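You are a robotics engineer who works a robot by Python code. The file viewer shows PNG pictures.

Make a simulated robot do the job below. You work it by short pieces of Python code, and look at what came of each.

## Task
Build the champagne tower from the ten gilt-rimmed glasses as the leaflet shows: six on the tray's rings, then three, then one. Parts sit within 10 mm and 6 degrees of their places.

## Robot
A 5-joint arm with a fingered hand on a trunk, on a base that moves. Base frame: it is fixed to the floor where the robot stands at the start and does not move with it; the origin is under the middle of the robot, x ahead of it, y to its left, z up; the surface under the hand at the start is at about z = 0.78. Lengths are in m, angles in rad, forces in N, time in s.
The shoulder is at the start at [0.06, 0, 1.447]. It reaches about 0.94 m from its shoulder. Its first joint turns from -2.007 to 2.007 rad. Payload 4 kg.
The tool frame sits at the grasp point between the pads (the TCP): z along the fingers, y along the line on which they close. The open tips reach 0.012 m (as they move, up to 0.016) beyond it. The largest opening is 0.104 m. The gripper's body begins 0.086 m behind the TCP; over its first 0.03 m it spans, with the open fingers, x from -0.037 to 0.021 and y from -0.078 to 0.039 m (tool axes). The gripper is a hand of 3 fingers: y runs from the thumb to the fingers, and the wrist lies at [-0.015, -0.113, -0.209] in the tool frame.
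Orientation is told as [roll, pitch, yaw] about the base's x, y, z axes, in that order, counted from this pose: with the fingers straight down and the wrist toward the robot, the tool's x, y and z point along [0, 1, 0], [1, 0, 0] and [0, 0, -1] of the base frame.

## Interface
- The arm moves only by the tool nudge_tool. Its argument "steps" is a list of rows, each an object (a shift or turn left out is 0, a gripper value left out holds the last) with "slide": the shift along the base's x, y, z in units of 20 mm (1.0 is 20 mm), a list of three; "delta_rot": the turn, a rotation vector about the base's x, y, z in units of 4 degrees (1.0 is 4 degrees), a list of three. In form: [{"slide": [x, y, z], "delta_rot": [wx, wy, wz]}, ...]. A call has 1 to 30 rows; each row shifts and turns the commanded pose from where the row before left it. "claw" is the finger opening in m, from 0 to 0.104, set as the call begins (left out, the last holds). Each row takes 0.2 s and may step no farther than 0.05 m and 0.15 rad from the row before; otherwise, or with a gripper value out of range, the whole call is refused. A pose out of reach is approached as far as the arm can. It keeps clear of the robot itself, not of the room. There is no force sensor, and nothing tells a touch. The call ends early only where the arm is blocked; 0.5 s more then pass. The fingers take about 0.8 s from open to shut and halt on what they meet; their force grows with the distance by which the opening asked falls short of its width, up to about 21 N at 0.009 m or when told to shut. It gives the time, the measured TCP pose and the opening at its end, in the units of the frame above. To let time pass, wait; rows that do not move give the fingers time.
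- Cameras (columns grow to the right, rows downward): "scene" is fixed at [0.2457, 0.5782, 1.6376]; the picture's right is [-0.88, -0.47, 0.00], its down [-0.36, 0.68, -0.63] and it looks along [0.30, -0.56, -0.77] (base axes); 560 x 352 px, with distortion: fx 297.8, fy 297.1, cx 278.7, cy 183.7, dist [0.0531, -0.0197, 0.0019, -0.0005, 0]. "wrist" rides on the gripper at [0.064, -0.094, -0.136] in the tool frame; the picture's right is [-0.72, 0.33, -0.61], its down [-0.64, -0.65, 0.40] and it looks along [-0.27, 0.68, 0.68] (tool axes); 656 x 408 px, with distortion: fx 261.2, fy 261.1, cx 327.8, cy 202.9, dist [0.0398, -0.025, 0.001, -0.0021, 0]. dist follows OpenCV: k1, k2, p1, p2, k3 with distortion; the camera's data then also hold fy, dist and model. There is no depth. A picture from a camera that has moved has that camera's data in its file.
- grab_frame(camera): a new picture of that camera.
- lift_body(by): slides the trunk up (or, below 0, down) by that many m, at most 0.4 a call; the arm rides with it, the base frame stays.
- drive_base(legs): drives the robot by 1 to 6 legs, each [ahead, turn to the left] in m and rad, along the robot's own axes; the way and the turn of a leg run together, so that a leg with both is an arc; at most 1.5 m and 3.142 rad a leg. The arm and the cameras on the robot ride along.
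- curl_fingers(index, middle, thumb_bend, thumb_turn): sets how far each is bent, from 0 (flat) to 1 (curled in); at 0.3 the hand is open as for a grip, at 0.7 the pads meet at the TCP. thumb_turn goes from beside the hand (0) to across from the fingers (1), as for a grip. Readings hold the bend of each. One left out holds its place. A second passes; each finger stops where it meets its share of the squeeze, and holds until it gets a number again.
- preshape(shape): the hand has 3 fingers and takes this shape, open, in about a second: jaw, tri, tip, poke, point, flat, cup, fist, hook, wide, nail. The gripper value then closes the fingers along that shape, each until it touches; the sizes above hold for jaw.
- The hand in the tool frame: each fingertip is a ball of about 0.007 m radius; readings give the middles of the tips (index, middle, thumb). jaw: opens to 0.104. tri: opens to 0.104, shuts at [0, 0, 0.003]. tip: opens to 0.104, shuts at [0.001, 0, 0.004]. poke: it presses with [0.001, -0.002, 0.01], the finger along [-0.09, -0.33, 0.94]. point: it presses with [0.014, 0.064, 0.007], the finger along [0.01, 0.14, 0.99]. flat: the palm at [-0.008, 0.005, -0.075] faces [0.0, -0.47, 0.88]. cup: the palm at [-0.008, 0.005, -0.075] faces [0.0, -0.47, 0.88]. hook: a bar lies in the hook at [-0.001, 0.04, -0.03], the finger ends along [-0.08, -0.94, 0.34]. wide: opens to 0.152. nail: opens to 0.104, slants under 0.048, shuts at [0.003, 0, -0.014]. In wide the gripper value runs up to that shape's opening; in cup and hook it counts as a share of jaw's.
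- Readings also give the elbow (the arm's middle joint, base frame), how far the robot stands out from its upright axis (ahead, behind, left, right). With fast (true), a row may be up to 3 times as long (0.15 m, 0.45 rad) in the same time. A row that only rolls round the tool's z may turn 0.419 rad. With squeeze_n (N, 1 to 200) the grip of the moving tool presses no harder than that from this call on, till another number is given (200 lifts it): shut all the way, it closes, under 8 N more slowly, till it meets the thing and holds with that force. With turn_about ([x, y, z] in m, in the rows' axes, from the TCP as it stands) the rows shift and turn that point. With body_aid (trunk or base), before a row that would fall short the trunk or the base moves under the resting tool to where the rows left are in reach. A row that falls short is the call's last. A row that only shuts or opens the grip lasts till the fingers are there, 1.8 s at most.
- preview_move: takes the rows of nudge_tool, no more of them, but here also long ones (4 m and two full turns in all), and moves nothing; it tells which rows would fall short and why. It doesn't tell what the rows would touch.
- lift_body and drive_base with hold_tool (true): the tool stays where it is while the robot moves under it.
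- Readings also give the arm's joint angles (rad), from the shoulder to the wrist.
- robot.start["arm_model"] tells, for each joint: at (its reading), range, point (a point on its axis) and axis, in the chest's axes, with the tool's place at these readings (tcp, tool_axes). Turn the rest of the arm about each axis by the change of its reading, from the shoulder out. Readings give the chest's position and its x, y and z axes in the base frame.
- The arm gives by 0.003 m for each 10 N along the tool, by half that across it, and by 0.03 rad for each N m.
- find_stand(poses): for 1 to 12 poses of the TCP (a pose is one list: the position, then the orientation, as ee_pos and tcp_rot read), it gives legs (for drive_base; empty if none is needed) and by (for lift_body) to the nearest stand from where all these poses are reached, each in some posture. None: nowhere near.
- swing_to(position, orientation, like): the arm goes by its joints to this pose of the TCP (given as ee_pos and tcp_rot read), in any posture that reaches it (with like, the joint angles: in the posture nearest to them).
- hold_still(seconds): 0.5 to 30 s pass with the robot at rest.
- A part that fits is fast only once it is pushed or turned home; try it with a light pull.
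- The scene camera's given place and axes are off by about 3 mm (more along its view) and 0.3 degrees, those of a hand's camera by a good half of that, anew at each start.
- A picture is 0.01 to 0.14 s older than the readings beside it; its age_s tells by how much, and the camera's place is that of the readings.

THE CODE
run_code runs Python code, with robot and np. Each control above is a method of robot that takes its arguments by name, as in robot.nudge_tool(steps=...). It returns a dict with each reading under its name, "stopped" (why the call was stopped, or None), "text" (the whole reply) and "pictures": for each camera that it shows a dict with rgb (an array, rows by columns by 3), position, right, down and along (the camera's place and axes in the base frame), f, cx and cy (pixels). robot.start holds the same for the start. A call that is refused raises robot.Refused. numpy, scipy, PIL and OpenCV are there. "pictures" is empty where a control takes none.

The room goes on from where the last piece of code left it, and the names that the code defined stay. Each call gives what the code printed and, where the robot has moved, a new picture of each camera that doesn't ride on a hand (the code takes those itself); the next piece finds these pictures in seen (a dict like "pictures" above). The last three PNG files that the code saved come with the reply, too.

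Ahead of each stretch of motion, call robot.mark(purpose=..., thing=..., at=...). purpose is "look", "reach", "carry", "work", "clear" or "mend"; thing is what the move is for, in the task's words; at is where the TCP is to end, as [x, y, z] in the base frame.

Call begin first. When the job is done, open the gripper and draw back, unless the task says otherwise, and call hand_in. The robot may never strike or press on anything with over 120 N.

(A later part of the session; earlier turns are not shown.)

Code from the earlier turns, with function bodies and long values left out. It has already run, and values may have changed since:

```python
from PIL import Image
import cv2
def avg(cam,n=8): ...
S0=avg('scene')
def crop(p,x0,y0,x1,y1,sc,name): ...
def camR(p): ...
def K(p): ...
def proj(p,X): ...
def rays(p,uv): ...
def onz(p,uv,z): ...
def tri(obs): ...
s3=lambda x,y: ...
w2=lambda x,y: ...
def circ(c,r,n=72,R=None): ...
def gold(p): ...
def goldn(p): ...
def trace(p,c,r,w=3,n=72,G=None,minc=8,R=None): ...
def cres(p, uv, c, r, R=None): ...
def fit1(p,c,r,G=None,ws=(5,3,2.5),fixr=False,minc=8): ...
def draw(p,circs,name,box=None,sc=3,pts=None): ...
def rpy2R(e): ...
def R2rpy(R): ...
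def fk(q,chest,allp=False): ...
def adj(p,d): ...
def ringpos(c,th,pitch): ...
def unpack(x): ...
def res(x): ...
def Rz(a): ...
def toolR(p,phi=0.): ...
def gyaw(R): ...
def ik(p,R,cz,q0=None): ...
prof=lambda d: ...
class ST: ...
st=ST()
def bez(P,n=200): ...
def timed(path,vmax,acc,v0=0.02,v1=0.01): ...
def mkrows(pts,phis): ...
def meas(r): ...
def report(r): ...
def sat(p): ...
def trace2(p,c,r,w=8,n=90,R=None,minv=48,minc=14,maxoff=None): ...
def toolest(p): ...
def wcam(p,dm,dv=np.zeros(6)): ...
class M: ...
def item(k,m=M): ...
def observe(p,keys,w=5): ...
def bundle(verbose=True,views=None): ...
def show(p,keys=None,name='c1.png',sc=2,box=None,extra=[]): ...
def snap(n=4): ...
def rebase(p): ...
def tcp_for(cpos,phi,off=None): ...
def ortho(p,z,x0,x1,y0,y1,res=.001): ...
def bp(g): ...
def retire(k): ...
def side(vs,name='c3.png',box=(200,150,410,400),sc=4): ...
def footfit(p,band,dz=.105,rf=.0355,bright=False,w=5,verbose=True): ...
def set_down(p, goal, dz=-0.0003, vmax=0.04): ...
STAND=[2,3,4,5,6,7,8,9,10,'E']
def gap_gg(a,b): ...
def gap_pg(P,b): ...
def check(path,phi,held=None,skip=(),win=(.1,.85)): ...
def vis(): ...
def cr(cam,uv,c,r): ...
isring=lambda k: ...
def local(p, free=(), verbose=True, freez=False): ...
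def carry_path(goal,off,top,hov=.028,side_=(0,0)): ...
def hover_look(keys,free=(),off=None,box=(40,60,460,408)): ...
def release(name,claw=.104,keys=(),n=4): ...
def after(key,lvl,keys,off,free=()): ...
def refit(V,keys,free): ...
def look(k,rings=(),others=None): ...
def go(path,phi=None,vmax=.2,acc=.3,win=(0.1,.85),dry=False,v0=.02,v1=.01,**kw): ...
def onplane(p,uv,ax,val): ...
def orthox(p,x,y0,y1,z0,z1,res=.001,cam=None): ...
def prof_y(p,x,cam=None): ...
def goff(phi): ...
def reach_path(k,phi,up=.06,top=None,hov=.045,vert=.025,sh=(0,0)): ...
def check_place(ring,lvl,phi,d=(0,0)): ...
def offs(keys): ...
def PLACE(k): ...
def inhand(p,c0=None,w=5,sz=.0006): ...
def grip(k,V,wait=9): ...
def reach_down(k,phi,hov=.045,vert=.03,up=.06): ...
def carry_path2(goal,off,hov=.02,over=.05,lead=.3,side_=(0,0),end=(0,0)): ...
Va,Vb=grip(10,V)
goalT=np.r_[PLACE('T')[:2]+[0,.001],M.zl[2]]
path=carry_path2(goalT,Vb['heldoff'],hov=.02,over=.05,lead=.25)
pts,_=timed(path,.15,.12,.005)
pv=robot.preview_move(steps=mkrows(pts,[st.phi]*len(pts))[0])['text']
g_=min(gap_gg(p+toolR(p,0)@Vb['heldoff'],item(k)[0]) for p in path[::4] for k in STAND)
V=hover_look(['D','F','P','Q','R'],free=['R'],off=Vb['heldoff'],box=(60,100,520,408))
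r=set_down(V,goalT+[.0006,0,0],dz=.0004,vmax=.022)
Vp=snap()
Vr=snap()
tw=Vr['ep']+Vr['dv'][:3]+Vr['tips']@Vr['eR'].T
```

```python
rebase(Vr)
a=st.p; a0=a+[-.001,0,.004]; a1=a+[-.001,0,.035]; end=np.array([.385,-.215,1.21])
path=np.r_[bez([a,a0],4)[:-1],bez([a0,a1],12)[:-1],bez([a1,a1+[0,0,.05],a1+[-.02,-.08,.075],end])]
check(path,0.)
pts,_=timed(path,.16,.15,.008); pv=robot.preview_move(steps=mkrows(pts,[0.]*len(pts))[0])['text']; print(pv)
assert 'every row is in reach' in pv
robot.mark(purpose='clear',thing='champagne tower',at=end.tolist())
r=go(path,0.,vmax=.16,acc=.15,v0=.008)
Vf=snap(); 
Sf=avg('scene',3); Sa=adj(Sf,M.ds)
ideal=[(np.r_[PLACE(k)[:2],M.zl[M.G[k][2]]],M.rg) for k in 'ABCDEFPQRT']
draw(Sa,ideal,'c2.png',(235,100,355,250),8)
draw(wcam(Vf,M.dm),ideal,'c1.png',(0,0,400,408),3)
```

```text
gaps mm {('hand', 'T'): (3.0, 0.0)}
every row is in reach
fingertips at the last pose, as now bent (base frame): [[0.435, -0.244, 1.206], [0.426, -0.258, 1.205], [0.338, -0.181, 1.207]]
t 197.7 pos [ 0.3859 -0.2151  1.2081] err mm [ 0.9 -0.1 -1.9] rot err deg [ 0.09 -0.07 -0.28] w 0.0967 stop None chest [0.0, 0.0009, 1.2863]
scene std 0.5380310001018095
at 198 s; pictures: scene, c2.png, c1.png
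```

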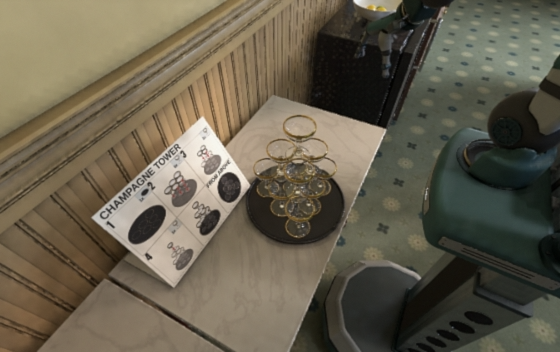

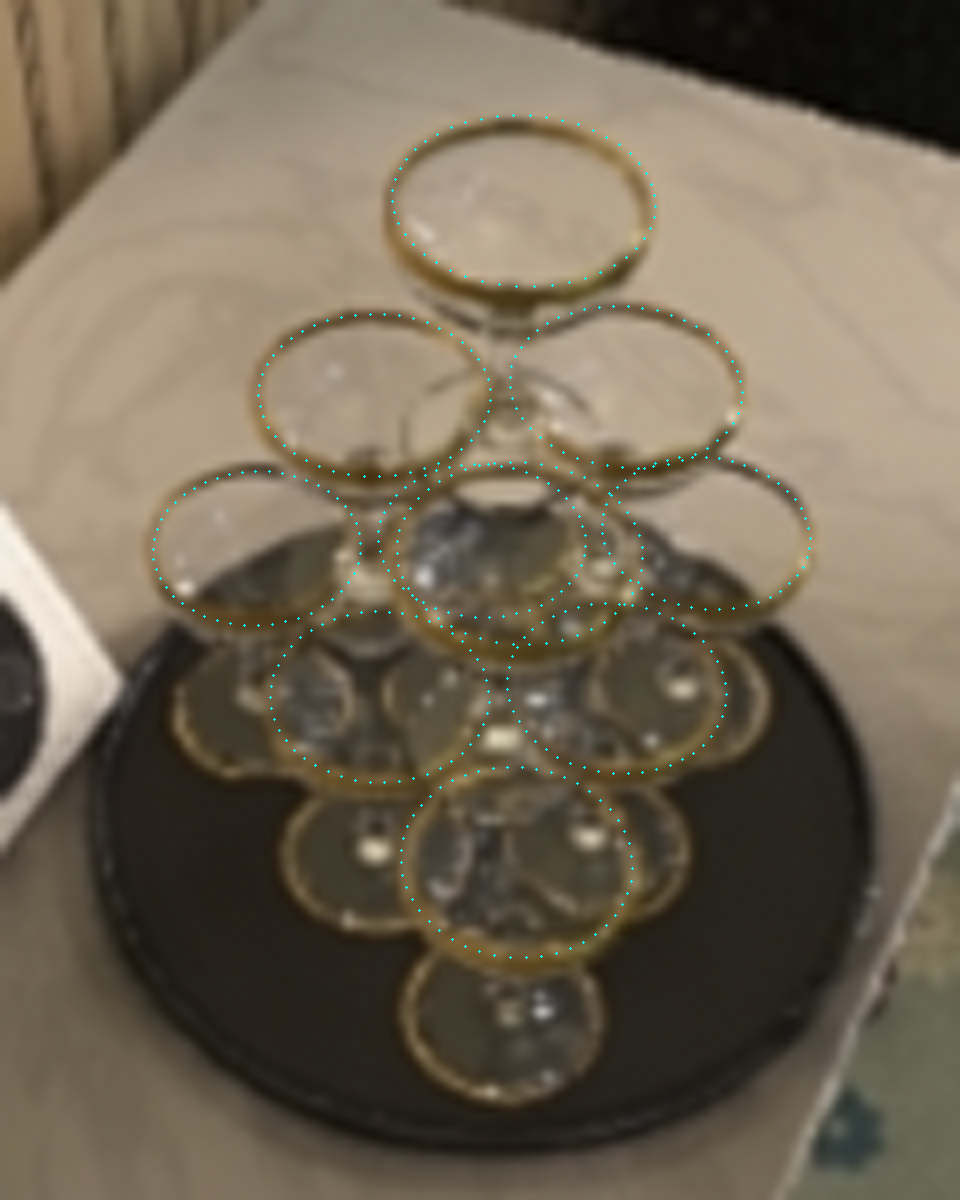

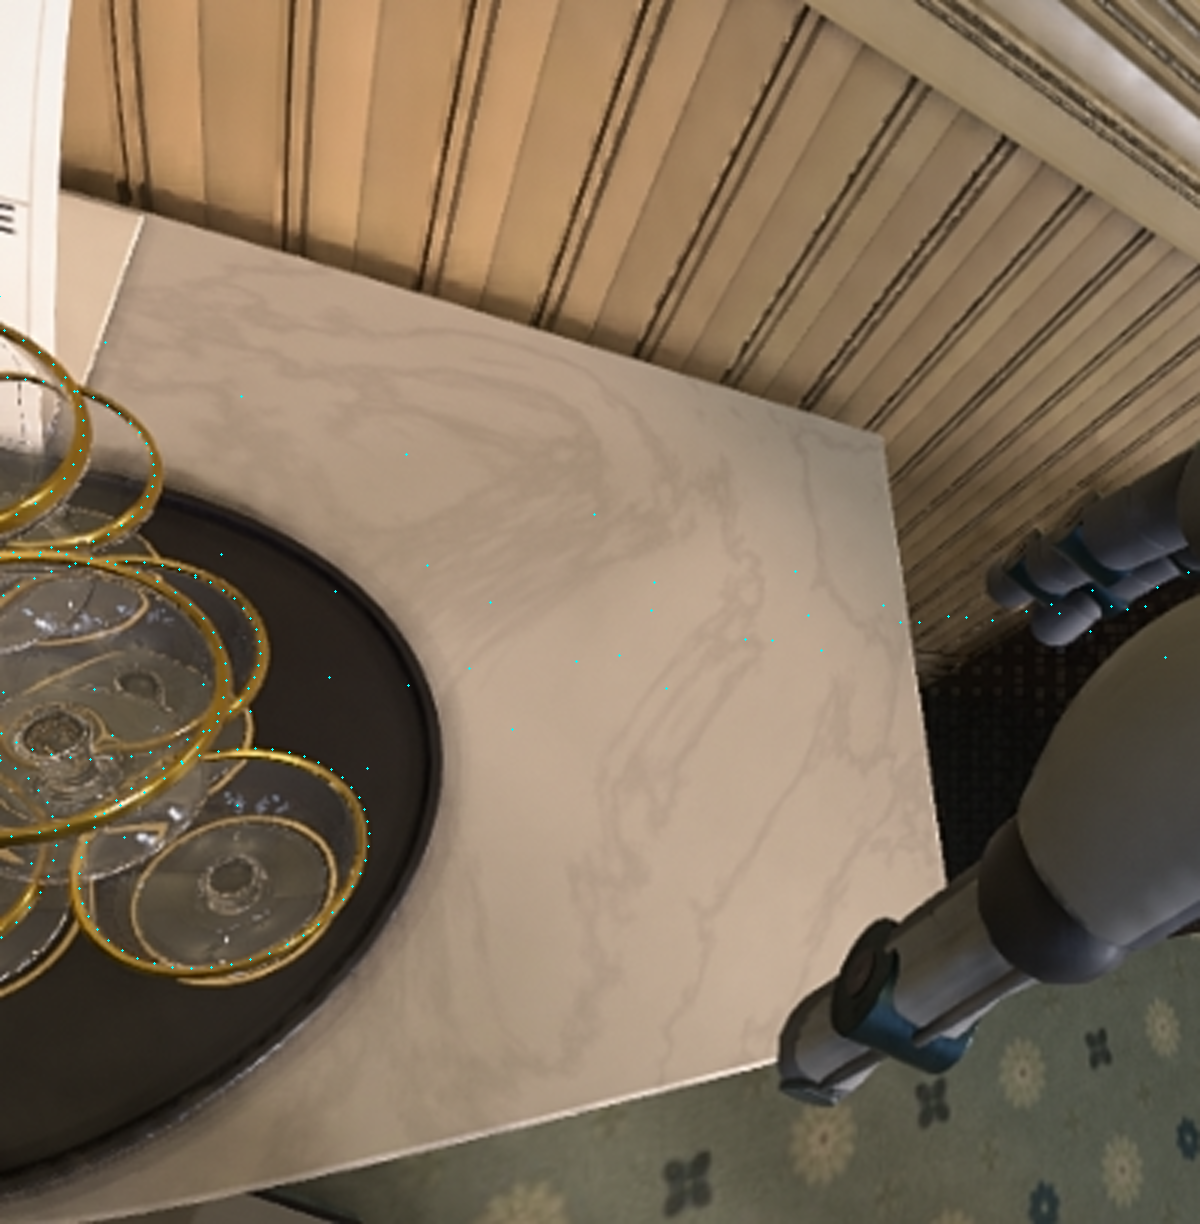

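```python
robot.hold_still(seconds=2)
Sg=avg('scene',3); Sa=adj(Sg,M.ds)
print('change over the wait',np.abs(Sg['rgbf']-Sf['rgbf'])[105:245,240:350].mean(), np.abs(Sg['rgbf']-Sf['rgbf'])[105:245,240:350].max())
for k in 'ABCDEFPQRT':
    c0=item(k)[0]; c_,_,u,e=fit1(Sa,c0,M.rg,G=goldn(Sg),ws=(2.5,2,2),fixr=True,minc=5)
    print(k,'scene mm',np.round((c_-PLACE(k))[:2]*1e3,1),'wrist mm',np.round((c0-PLACE(k))[:2]*1e3,1),len(u),round(e,2))
d=np.abs(Sg['rgbf']/Sg['rgbf'][250:340,20:150].mean()-S0['rgbf']/S0['rgbf'][250:340,20:150].mean()).mean(2)
Image.fromarray(np.clip(cv2.resize(d,None,fx=2.5,fy=2.5)*400,0,255).astype(np.uint8)).save('c1.png')
```

```text
scene std 0.538081857231945
change over the wait 0.5614790764790766 16.66666666666667
A scene mm [ 2. -1.] wrist mm [ 3.1 -1.2] 46 0.16
B scene mm [ 4.5 -1.9] wrist mm [ 2.3 -1.9] 14 0.51
C scene mm [-0.5  1.9] wrist mm [-1.5  0.8] 50 0.3
D scene mm [0.2 2.6] wrist mm [0.  1.6] 46 0.31
E scene mm [0.6 1.1] wrist mm [1.8 1. ] 29 0.37
F scene mm [-2.5  1.6] wrist mm [-2.   1.2] 43 0.3
P scene mm [0.8 1.4] wrist mm [ 0.7 -0. ] 68 0.18
Q scene mm [0.3 1.1] wrist mm [ 0.8 -0.2] 43 0.18
R scene mm [0.2 4.6] wrist mm [0.8 3.6] 55 0.24
T scene mm [-0.8  6.1] wrist mm [-0.9  3.1] 72 0.22
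at 200 s; pictures: scene, c1.png
```

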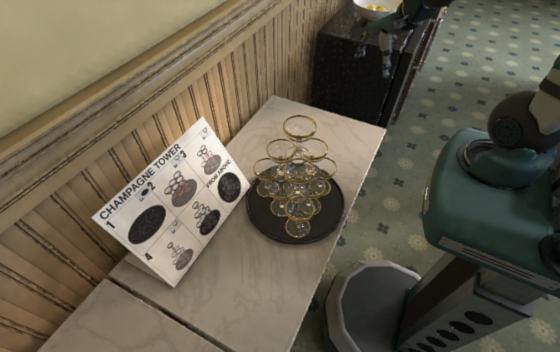

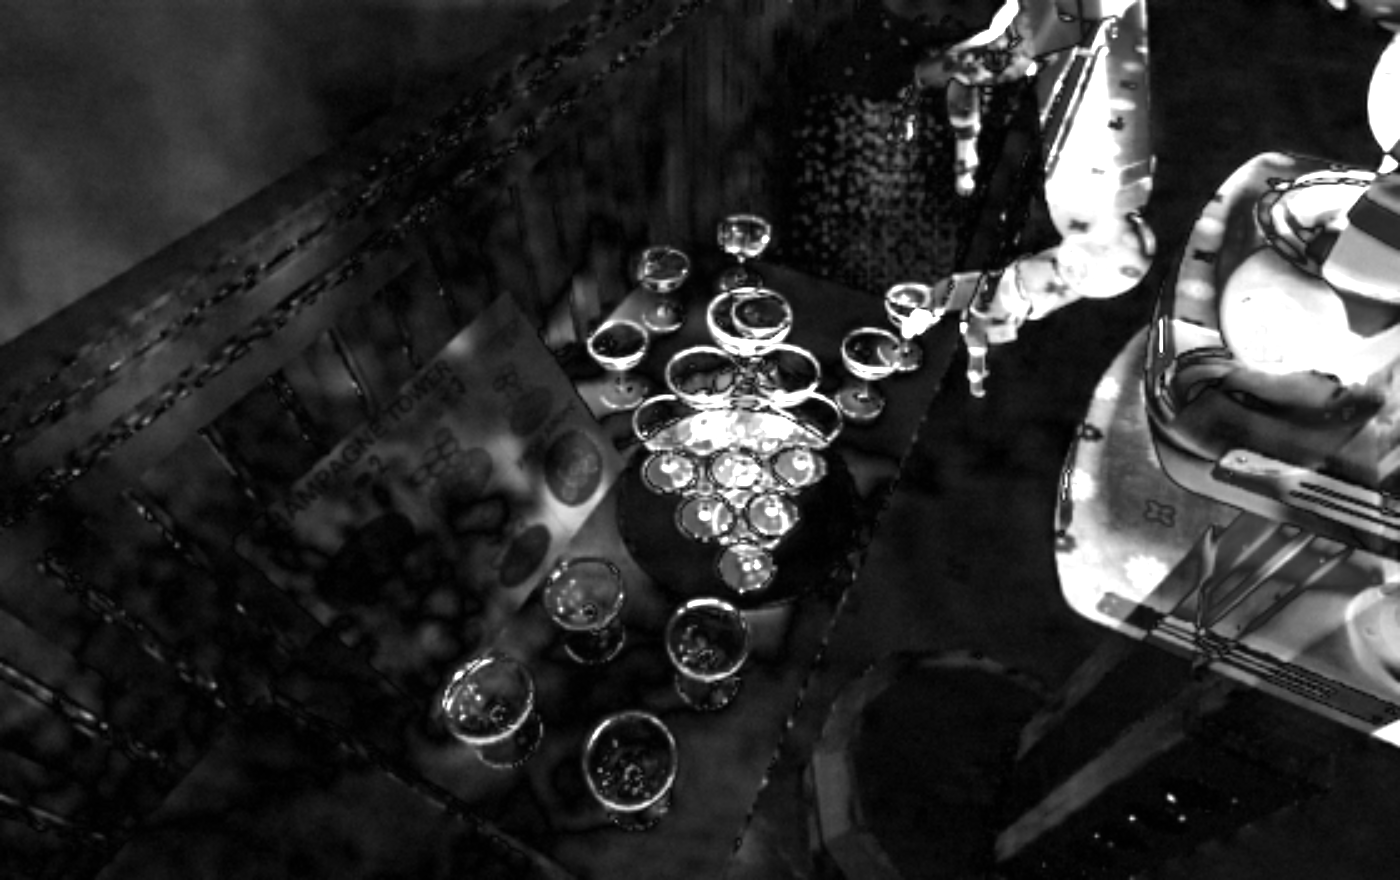

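Request:
hand_in()

```text
Handed in.
```

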